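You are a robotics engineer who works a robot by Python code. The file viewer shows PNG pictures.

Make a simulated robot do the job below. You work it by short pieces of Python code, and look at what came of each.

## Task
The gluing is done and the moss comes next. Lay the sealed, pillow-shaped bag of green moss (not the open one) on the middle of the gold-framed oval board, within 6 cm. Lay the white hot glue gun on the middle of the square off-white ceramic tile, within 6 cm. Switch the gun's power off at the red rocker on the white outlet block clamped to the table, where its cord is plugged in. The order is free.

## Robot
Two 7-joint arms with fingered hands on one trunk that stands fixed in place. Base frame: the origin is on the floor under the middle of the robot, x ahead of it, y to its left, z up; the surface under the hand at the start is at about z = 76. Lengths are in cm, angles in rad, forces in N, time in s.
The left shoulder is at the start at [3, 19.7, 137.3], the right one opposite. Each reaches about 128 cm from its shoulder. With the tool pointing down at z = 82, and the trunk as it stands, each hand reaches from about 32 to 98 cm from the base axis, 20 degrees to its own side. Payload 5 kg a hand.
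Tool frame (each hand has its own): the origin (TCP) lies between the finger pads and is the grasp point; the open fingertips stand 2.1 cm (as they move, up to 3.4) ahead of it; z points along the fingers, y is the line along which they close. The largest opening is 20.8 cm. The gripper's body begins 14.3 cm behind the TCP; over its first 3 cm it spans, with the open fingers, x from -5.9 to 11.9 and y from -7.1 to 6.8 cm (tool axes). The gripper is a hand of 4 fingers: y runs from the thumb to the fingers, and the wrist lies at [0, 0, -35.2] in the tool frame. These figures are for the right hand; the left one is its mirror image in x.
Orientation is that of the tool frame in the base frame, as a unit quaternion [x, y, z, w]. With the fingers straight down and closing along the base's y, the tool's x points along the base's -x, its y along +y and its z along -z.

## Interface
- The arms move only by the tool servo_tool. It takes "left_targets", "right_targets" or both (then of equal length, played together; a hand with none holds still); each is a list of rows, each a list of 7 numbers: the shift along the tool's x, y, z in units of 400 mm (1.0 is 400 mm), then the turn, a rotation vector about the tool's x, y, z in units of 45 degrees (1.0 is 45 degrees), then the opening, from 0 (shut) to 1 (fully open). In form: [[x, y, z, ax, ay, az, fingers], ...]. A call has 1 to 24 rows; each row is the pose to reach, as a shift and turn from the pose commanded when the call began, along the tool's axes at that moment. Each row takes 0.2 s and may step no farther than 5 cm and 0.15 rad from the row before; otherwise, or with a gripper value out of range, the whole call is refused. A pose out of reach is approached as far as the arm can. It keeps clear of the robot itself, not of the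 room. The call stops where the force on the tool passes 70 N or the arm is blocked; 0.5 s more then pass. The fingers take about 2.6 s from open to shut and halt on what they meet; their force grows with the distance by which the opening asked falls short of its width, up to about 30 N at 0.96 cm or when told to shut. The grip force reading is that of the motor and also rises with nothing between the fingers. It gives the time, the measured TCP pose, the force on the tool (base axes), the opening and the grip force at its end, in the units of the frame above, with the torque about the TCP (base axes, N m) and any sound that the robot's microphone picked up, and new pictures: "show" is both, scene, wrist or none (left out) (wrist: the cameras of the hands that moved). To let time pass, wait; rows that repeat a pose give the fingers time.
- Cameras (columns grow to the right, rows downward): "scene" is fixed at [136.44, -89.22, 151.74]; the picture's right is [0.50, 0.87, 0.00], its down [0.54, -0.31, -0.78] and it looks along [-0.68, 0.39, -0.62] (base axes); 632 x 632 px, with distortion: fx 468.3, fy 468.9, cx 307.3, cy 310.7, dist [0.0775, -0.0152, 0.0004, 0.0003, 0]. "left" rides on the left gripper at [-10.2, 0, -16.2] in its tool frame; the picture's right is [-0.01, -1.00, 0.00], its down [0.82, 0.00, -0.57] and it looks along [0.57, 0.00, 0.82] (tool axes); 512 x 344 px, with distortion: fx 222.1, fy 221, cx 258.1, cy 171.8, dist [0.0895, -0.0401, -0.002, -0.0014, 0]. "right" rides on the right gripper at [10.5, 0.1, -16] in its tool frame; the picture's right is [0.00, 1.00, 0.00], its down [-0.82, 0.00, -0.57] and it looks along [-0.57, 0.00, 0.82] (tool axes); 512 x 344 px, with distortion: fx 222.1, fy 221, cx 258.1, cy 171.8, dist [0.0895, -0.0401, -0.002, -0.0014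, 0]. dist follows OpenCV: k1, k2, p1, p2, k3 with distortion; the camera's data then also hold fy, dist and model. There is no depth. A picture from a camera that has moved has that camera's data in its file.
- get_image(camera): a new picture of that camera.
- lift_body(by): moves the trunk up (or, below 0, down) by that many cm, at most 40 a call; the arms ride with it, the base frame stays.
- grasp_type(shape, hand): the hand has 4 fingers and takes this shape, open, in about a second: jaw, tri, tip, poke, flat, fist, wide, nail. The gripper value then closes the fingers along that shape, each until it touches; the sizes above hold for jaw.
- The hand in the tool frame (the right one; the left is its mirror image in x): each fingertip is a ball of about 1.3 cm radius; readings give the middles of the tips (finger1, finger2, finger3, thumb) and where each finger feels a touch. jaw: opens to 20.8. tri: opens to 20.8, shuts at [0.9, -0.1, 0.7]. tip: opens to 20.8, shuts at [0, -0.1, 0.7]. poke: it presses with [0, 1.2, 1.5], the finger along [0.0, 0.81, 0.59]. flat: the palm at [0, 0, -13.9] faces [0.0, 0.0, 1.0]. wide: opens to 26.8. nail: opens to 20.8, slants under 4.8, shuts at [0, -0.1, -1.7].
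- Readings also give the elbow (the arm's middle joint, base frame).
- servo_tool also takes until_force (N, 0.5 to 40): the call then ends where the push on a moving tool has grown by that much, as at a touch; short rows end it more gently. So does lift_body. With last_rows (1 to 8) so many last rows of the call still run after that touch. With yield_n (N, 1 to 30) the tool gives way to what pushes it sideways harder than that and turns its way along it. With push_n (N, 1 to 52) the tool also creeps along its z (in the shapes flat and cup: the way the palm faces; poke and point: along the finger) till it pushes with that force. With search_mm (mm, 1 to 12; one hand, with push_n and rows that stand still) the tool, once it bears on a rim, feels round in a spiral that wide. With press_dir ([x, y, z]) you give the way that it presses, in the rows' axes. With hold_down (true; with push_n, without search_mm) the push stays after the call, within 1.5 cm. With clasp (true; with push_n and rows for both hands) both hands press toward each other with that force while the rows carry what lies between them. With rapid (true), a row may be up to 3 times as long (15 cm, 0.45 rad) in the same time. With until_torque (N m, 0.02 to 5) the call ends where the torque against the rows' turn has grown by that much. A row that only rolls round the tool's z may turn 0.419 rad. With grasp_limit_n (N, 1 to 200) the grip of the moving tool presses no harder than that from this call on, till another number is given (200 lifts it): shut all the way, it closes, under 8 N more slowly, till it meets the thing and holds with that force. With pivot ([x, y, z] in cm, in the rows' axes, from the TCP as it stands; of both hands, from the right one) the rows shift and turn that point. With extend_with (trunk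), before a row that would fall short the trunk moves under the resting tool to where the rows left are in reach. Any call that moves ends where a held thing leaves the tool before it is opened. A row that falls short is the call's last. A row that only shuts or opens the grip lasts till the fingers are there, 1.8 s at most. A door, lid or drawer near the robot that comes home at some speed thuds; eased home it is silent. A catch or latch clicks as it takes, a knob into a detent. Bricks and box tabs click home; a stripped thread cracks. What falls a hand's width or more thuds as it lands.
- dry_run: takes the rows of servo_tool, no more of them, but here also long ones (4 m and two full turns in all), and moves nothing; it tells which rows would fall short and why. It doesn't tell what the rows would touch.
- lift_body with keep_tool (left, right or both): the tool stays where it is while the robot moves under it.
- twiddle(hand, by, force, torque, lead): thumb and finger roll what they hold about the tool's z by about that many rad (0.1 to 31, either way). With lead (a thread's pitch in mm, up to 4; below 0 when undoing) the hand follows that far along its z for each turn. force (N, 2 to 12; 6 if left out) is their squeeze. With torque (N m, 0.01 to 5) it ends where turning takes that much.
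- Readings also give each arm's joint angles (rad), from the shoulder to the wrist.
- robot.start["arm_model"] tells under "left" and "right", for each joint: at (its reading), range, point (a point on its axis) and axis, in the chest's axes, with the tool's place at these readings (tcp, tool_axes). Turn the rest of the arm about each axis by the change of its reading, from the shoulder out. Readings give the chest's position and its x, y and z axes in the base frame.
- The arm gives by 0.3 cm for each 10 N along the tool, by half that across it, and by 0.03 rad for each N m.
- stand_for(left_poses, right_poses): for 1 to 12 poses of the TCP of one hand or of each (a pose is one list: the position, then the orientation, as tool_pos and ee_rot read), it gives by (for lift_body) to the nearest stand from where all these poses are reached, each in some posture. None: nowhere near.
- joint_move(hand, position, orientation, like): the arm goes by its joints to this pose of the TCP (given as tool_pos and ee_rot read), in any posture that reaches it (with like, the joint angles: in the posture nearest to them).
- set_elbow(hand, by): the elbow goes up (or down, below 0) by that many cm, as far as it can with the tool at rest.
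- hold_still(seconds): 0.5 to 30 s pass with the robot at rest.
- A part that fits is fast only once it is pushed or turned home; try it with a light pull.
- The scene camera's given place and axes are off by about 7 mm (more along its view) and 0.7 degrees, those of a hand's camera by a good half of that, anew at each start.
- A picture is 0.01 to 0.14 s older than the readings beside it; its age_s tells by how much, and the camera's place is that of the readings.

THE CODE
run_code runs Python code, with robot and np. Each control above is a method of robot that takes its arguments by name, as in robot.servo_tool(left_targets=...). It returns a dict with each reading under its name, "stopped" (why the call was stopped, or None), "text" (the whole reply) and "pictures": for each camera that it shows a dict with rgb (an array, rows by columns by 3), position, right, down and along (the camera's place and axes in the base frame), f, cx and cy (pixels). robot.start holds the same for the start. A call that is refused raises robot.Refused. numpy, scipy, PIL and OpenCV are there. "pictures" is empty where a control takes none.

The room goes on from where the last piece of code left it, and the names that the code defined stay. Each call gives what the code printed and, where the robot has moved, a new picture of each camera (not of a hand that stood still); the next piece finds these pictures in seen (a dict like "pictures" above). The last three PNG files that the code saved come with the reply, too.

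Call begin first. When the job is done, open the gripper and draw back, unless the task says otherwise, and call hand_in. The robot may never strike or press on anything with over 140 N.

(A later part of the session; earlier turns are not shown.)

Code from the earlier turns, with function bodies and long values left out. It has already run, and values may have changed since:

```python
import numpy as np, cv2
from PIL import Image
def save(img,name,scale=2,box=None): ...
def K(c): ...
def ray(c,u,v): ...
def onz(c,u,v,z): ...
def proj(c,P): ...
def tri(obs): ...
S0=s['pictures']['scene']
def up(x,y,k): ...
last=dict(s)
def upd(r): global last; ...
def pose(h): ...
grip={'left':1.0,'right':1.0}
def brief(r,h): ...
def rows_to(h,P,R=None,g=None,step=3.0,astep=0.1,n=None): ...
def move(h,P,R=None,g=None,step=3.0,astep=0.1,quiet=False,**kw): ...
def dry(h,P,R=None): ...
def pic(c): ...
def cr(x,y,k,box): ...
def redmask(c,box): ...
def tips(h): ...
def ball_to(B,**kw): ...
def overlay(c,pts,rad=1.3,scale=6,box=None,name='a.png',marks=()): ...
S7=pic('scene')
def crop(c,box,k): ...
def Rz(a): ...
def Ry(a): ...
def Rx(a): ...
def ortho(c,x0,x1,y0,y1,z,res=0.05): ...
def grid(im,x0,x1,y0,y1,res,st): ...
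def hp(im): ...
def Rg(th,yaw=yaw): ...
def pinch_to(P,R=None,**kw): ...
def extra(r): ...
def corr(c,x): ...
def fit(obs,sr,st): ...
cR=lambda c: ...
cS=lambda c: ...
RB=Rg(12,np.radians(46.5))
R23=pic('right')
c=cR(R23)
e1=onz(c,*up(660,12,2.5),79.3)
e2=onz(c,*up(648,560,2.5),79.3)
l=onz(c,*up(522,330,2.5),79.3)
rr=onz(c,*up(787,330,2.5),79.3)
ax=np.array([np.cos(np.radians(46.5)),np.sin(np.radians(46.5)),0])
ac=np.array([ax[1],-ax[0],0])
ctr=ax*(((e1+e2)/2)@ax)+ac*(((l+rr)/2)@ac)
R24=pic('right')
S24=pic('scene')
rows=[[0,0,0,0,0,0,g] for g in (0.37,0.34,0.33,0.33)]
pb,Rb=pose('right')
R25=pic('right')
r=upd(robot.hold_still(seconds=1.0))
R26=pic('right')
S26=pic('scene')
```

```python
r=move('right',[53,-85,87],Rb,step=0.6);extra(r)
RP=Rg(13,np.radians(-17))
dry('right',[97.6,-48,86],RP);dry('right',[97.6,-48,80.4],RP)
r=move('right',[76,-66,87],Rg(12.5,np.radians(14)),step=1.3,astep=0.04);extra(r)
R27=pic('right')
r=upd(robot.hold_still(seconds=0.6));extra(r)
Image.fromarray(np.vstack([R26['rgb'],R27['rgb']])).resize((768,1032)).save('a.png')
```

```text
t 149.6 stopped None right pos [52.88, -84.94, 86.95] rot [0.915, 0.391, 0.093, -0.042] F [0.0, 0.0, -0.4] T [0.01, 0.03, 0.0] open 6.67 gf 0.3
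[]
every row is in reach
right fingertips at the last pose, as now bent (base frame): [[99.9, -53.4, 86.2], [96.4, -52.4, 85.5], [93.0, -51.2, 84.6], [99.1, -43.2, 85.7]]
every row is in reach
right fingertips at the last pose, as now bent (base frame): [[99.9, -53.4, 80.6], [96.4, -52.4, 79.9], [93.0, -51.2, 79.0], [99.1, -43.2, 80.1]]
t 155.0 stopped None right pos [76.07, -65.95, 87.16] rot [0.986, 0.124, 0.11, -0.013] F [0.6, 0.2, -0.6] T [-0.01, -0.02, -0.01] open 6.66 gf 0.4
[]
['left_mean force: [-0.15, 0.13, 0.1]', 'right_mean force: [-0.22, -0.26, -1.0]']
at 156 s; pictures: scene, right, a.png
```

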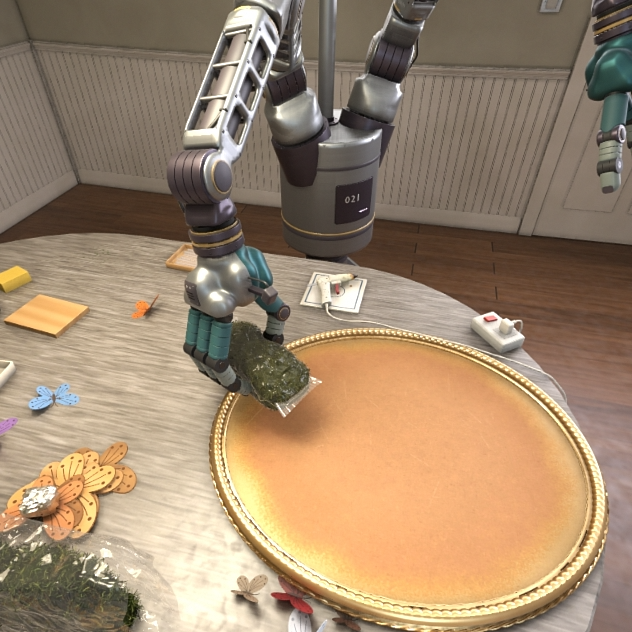

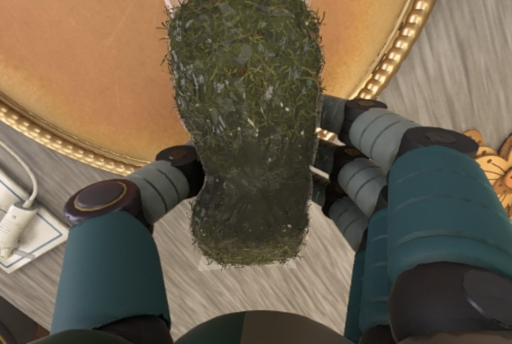

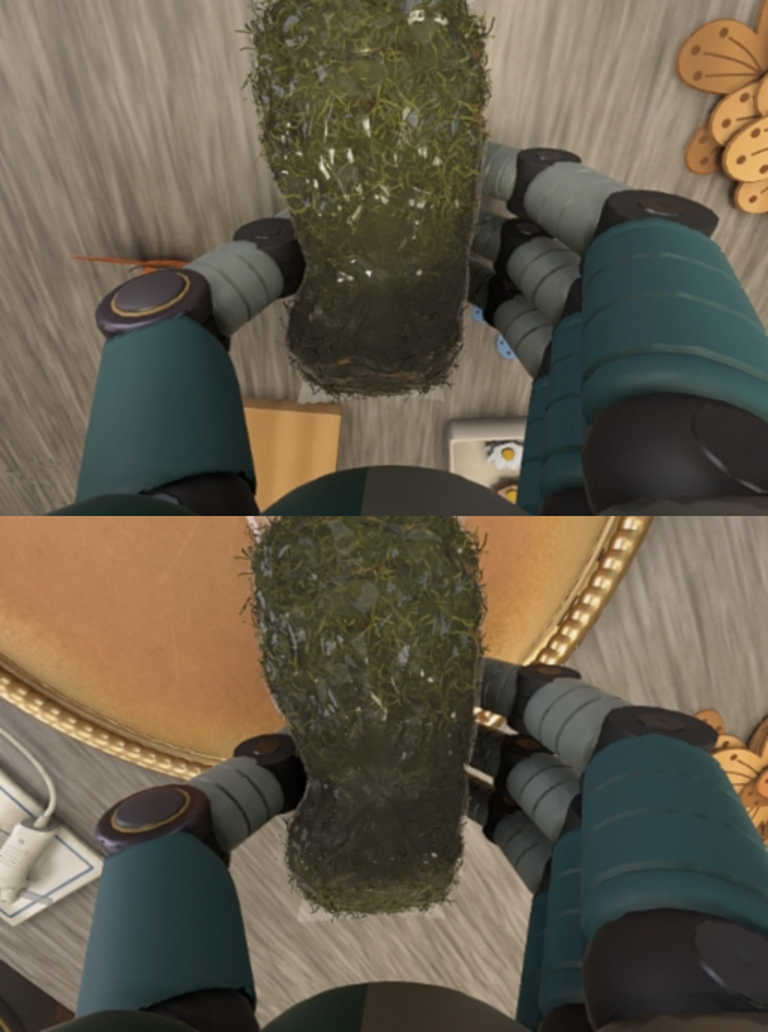

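```python
r=move('right',[97.7,-48.1,85],RP,step=1.3,astep=0.04);extra(r);print(last['right_joint angles'])
r=move('right',[97.7,-48.1,82],RP,step=0.5,until_force=3);extra(r)
r=move('right',[97.7,-48.1,80.6],RP,step=0.15,until_force=3);extra(r)
r=upd(robot.hold_still(seconds=0.8));extra(r);print(tips('right'))
R28=pic('right');S28=pic('scene')
overlay(S28,[],box=(300,330,500,520),scale=5,name='c.png')
```

```text
t 164.7 stopped None right pos [97.65, -48.21, 85.03] rot [0.982, -0.147, 0.113, 0.016] F [0.6, 0.1, -0.3] T [-0.03, 0.05, 0.01] open 6.67 gf 0.4
[]
[0.031, 1.267, -0.941, 0.607, 0.616, 1.1, 1.391]
t 167.4 stopped None right pos [97.66, -48.11, 82.14] rot [0.982, -0.148, 0.112, 0.019] F [-0.1, 0.0, 0.1] T [0.01, -0.04, 0.02] open 6.67 gf 0.7
[]
t 170.0 stopped None right pos [97.91, -48.13, 80.55] rot [0.983, -0.147, 0.111, 0.014] F [-0.2, 0.5, 0.3] T [-0.02, 0.04, -0.04] open 6.67 gf 0.9
[]
['left_mean force: [-0.05, -0.28, 0.06]', 'right_mean force: [-0.1, -0.04, 0.07]']
[[100.21 -53.71  80.48]
 [ 96.69 -52.63  79.73]
 [ 93.28 -51.52  79.  ]
 [ 99.54 -43.54  80.  ]]
at 171 s; pictures: scene, right, c.png
```

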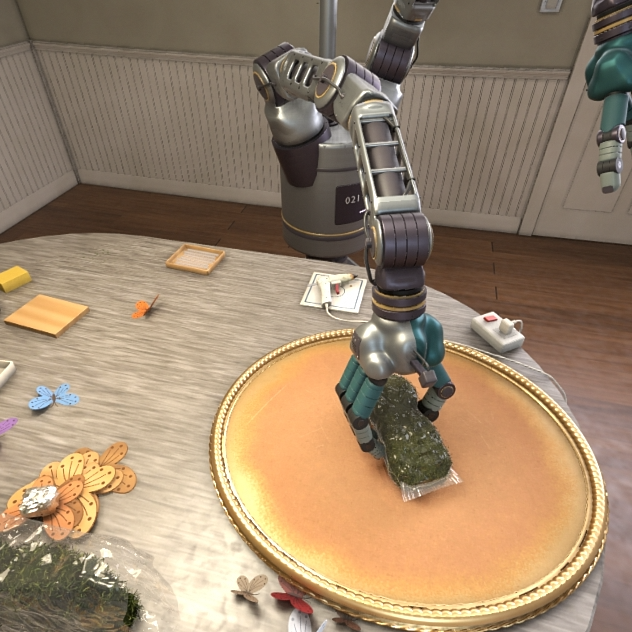

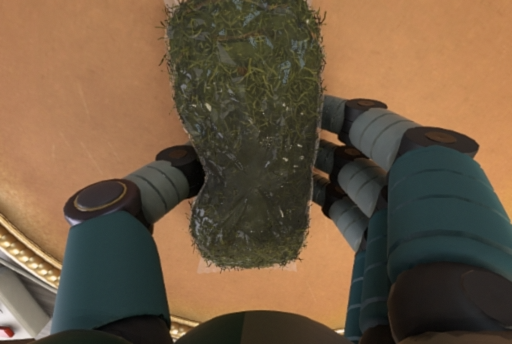

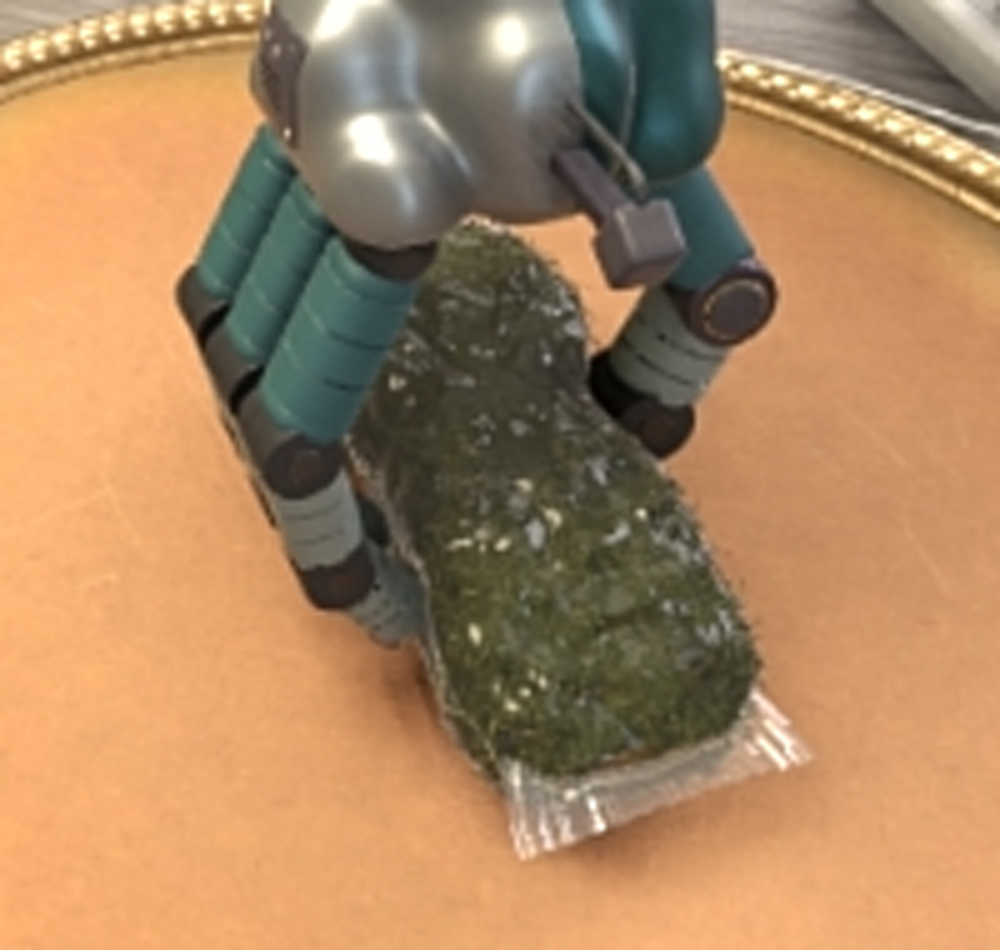

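```python
rows=[[0,0,0,0,0,0,float(g)] for g in np.linspace(0.36,0.78,12)]
r=upd(robot.servo_tool(right_targets=rows));grip['right']=0.78;brief(r,'right');extra(r)
p,R=pose('right')
r=move('right',p+[-0.6,0.2,8],R,step=0.8);extra(r)
r=move('right',[97,-48,100],Rg(30,np.radians(-17)),step=2,g=1.0,grasp_limit_n=200);extra(r)
R29=pic('right')
save(R29['rgb'],'a.png',2.5)
```

```text
t 187.2 stopped None right pos [97.91, -48.13, 80.55] rot [0.983, -0.147, 0.111, 0.015] F [0.2, 0.1, -0.4] T [-0.01, 0.01, 0.01] open 15.97 gf 0.1
['left_mean force: [0.03, -0.01, 0.02]', 'right_mean force: [0.02, 0.04, 0.02]']
t 189.9 stopped None right pos [97.2, -47.87, 88.48] rot [0.983, -0.148, 0.111, 0.015] F [-0.4, -0.9, 0.0] T [-0.02, 0.03, 0.02] open 15.97 gf 0.1
[]
t 191.6 stopped None right pos [96.89, -47.92, 99.99] rot [0.956, -0.142, 0.256, 0.038] F [-0.2, -0.2, -1.1] T [-0.03, 0.02, -0.02] open 20.74 gf 0.2
[]
at 192 s; pictures: scene, right, a.png
```

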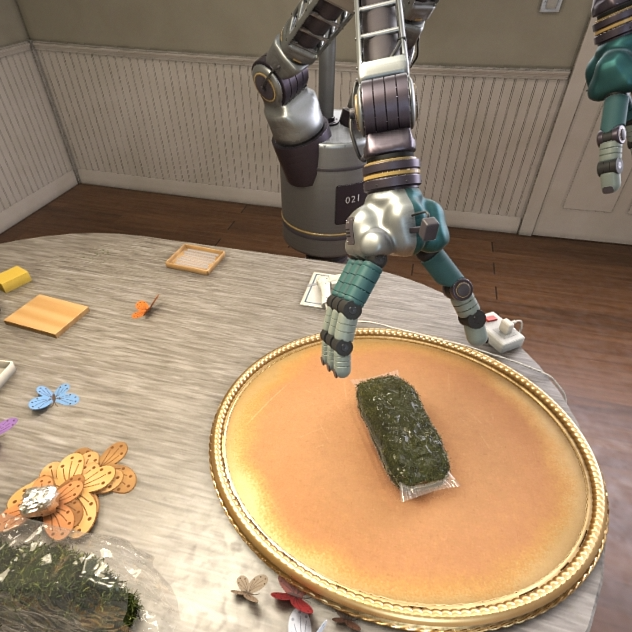

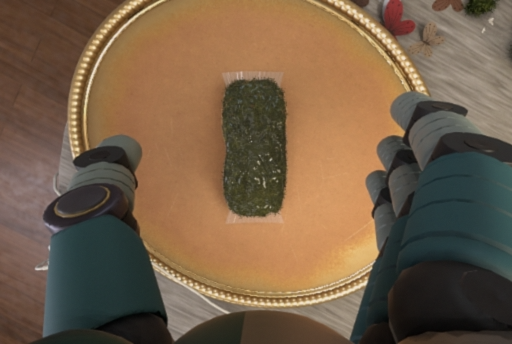

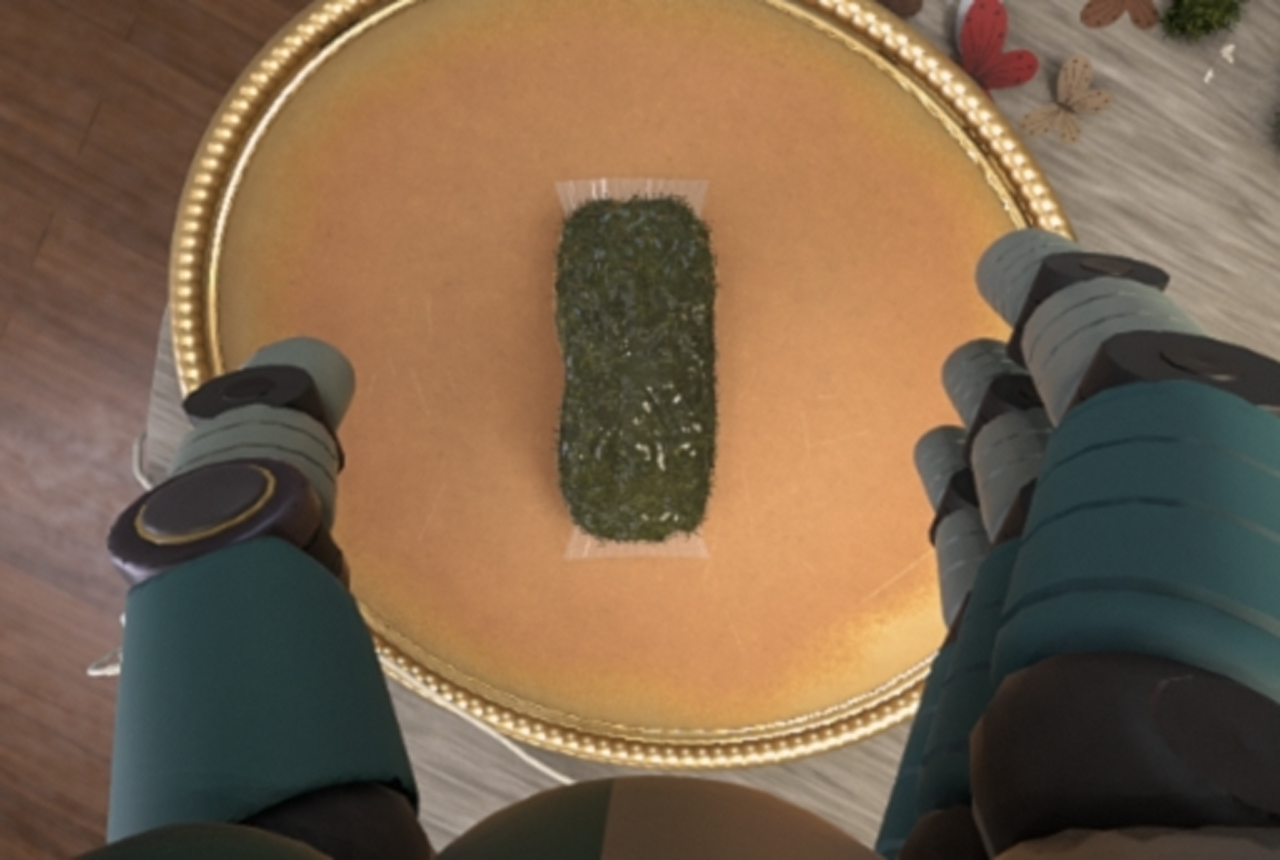

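```python
c=cR(R29)
rim=[(410,0),(300,85),(240,170),(213,260),(215,350),(420,665),(520,715),(620,737),(740,738),(840,712),(915,675),(1015,215),(960,130),(880,55),(790,0)]
P=np.array([onz(c,*up(*q,2.5),78)[:2] for q in rim]);el=cv2.fitEllipse(P.astype(np.float32));print('board',el)
bc=np.mean([onz(c,*up(*q,2.5),80.3) for q in [(556,182),(709,181),(709,557),(566,559)]],0);print('bag',bc,'off',np.linalg.norm(bc[:2]-el[0]))
r=move('right',[62,-38,104],Rg(25,np.radians(-17)),step=3);extra(r)
R30=pic('right')
r=move('right',[58,-58,112],Rg(10,np.radians(-17)),step=3);extra(r)
r=upd(robot.hold_still(seconds=3));extra(r)
S30=pic('scene');L30=pic('left')
Image.fromarray(np.hstack([S0['rgb'],S30['rgb']])).save('a.png')
Image.fromarray(np.hstack([crop(S0,(465,300,535,360),6),crop(S7,(465,300,535,360),6),crop(S30,(465,300,535,360),6)])).save('b.png')
Image.fromarray(grid(ortho(cR(R30),38,68,-47,-17,77.5,0.035),38,68,-47,-17,0.035,5)).save('c.png')
```

```text
board ((97.38048553466797, -47.17708206176758), (54.50226593017578, 61.951393127441406), 137.91270446777344)
bag [ 97.63 -47.11  80.3 ] off 0.2556251541334274
t 195.4 stopped None right pos [62.08, -38.11, 103.85] rot [0.965, -0.143, 0.216, 0.032] F [-0.2, -0.4, -0.1] T [0.0, 0.01, -0.02] open 20.74 gf 0.0
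[]
t 198.1 stopped None right pos [57.95, -57.85, 111.91] rot [0.986, -0.148, 0.083, 0.013] F [-0.6, 0.2, 0.7] T [0.0, 0.0, 0.02] open 20.74 gf 0.2
[]
['left_mean force: [-0.09, 0.04, 0.15]', 'right_mean force: [0.07, -0.03, 0.07]']
at 201 s; pictures: scene, right, a.png, b.png, c.png
```

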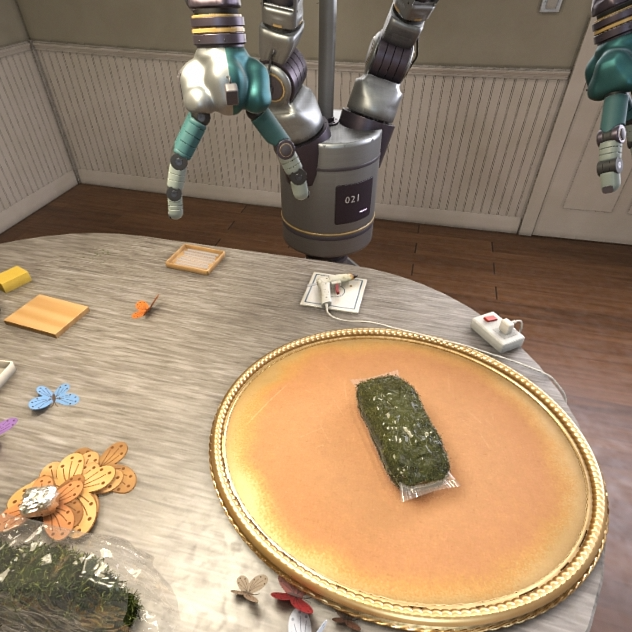

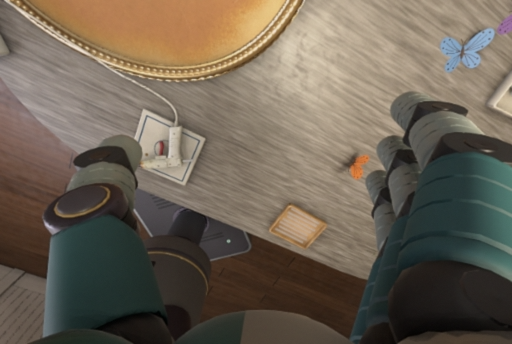

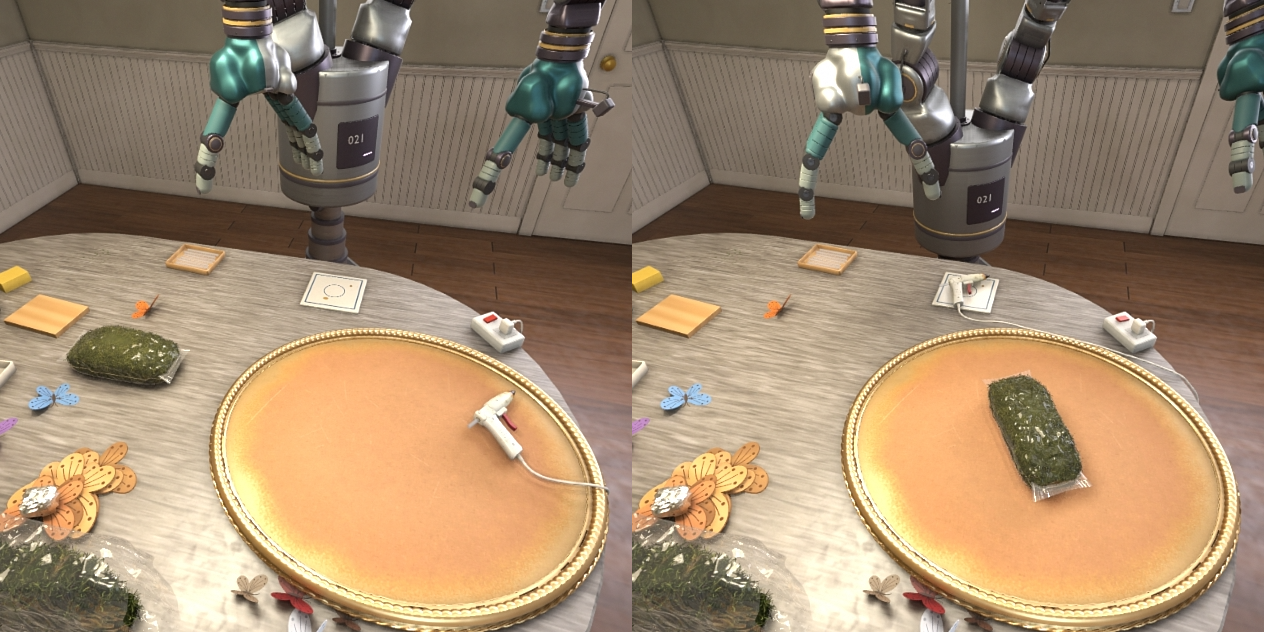

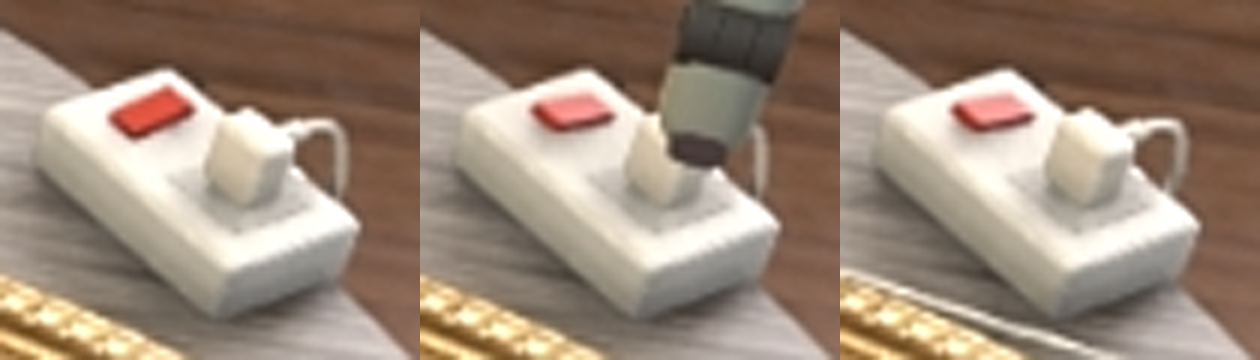

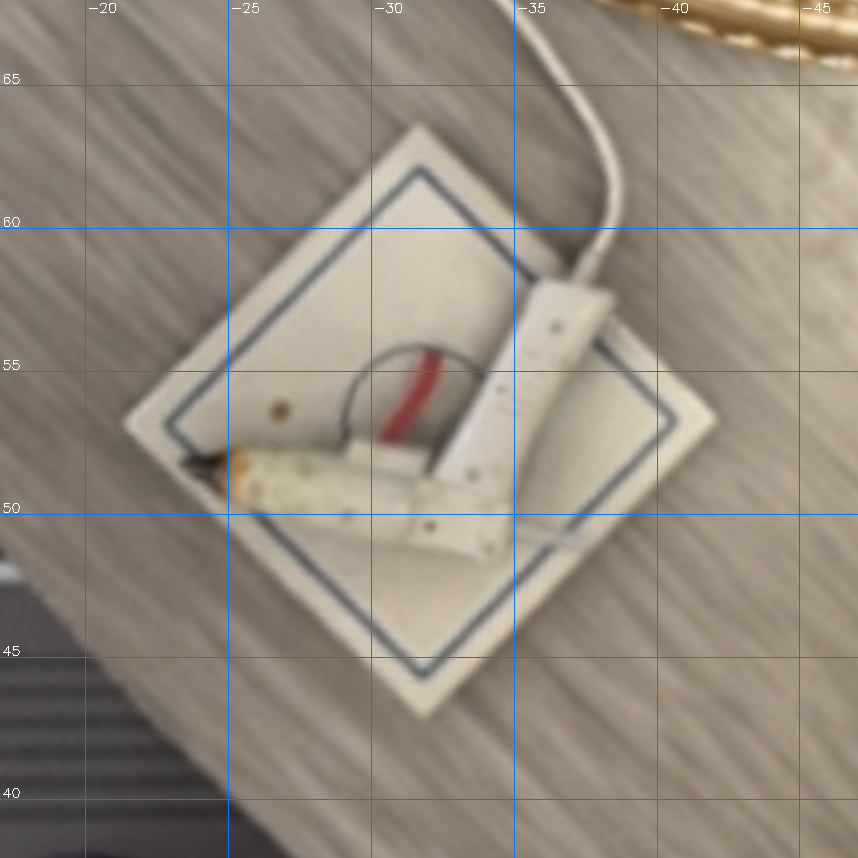

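Request:
hand_in()

```text
Handed in.
```

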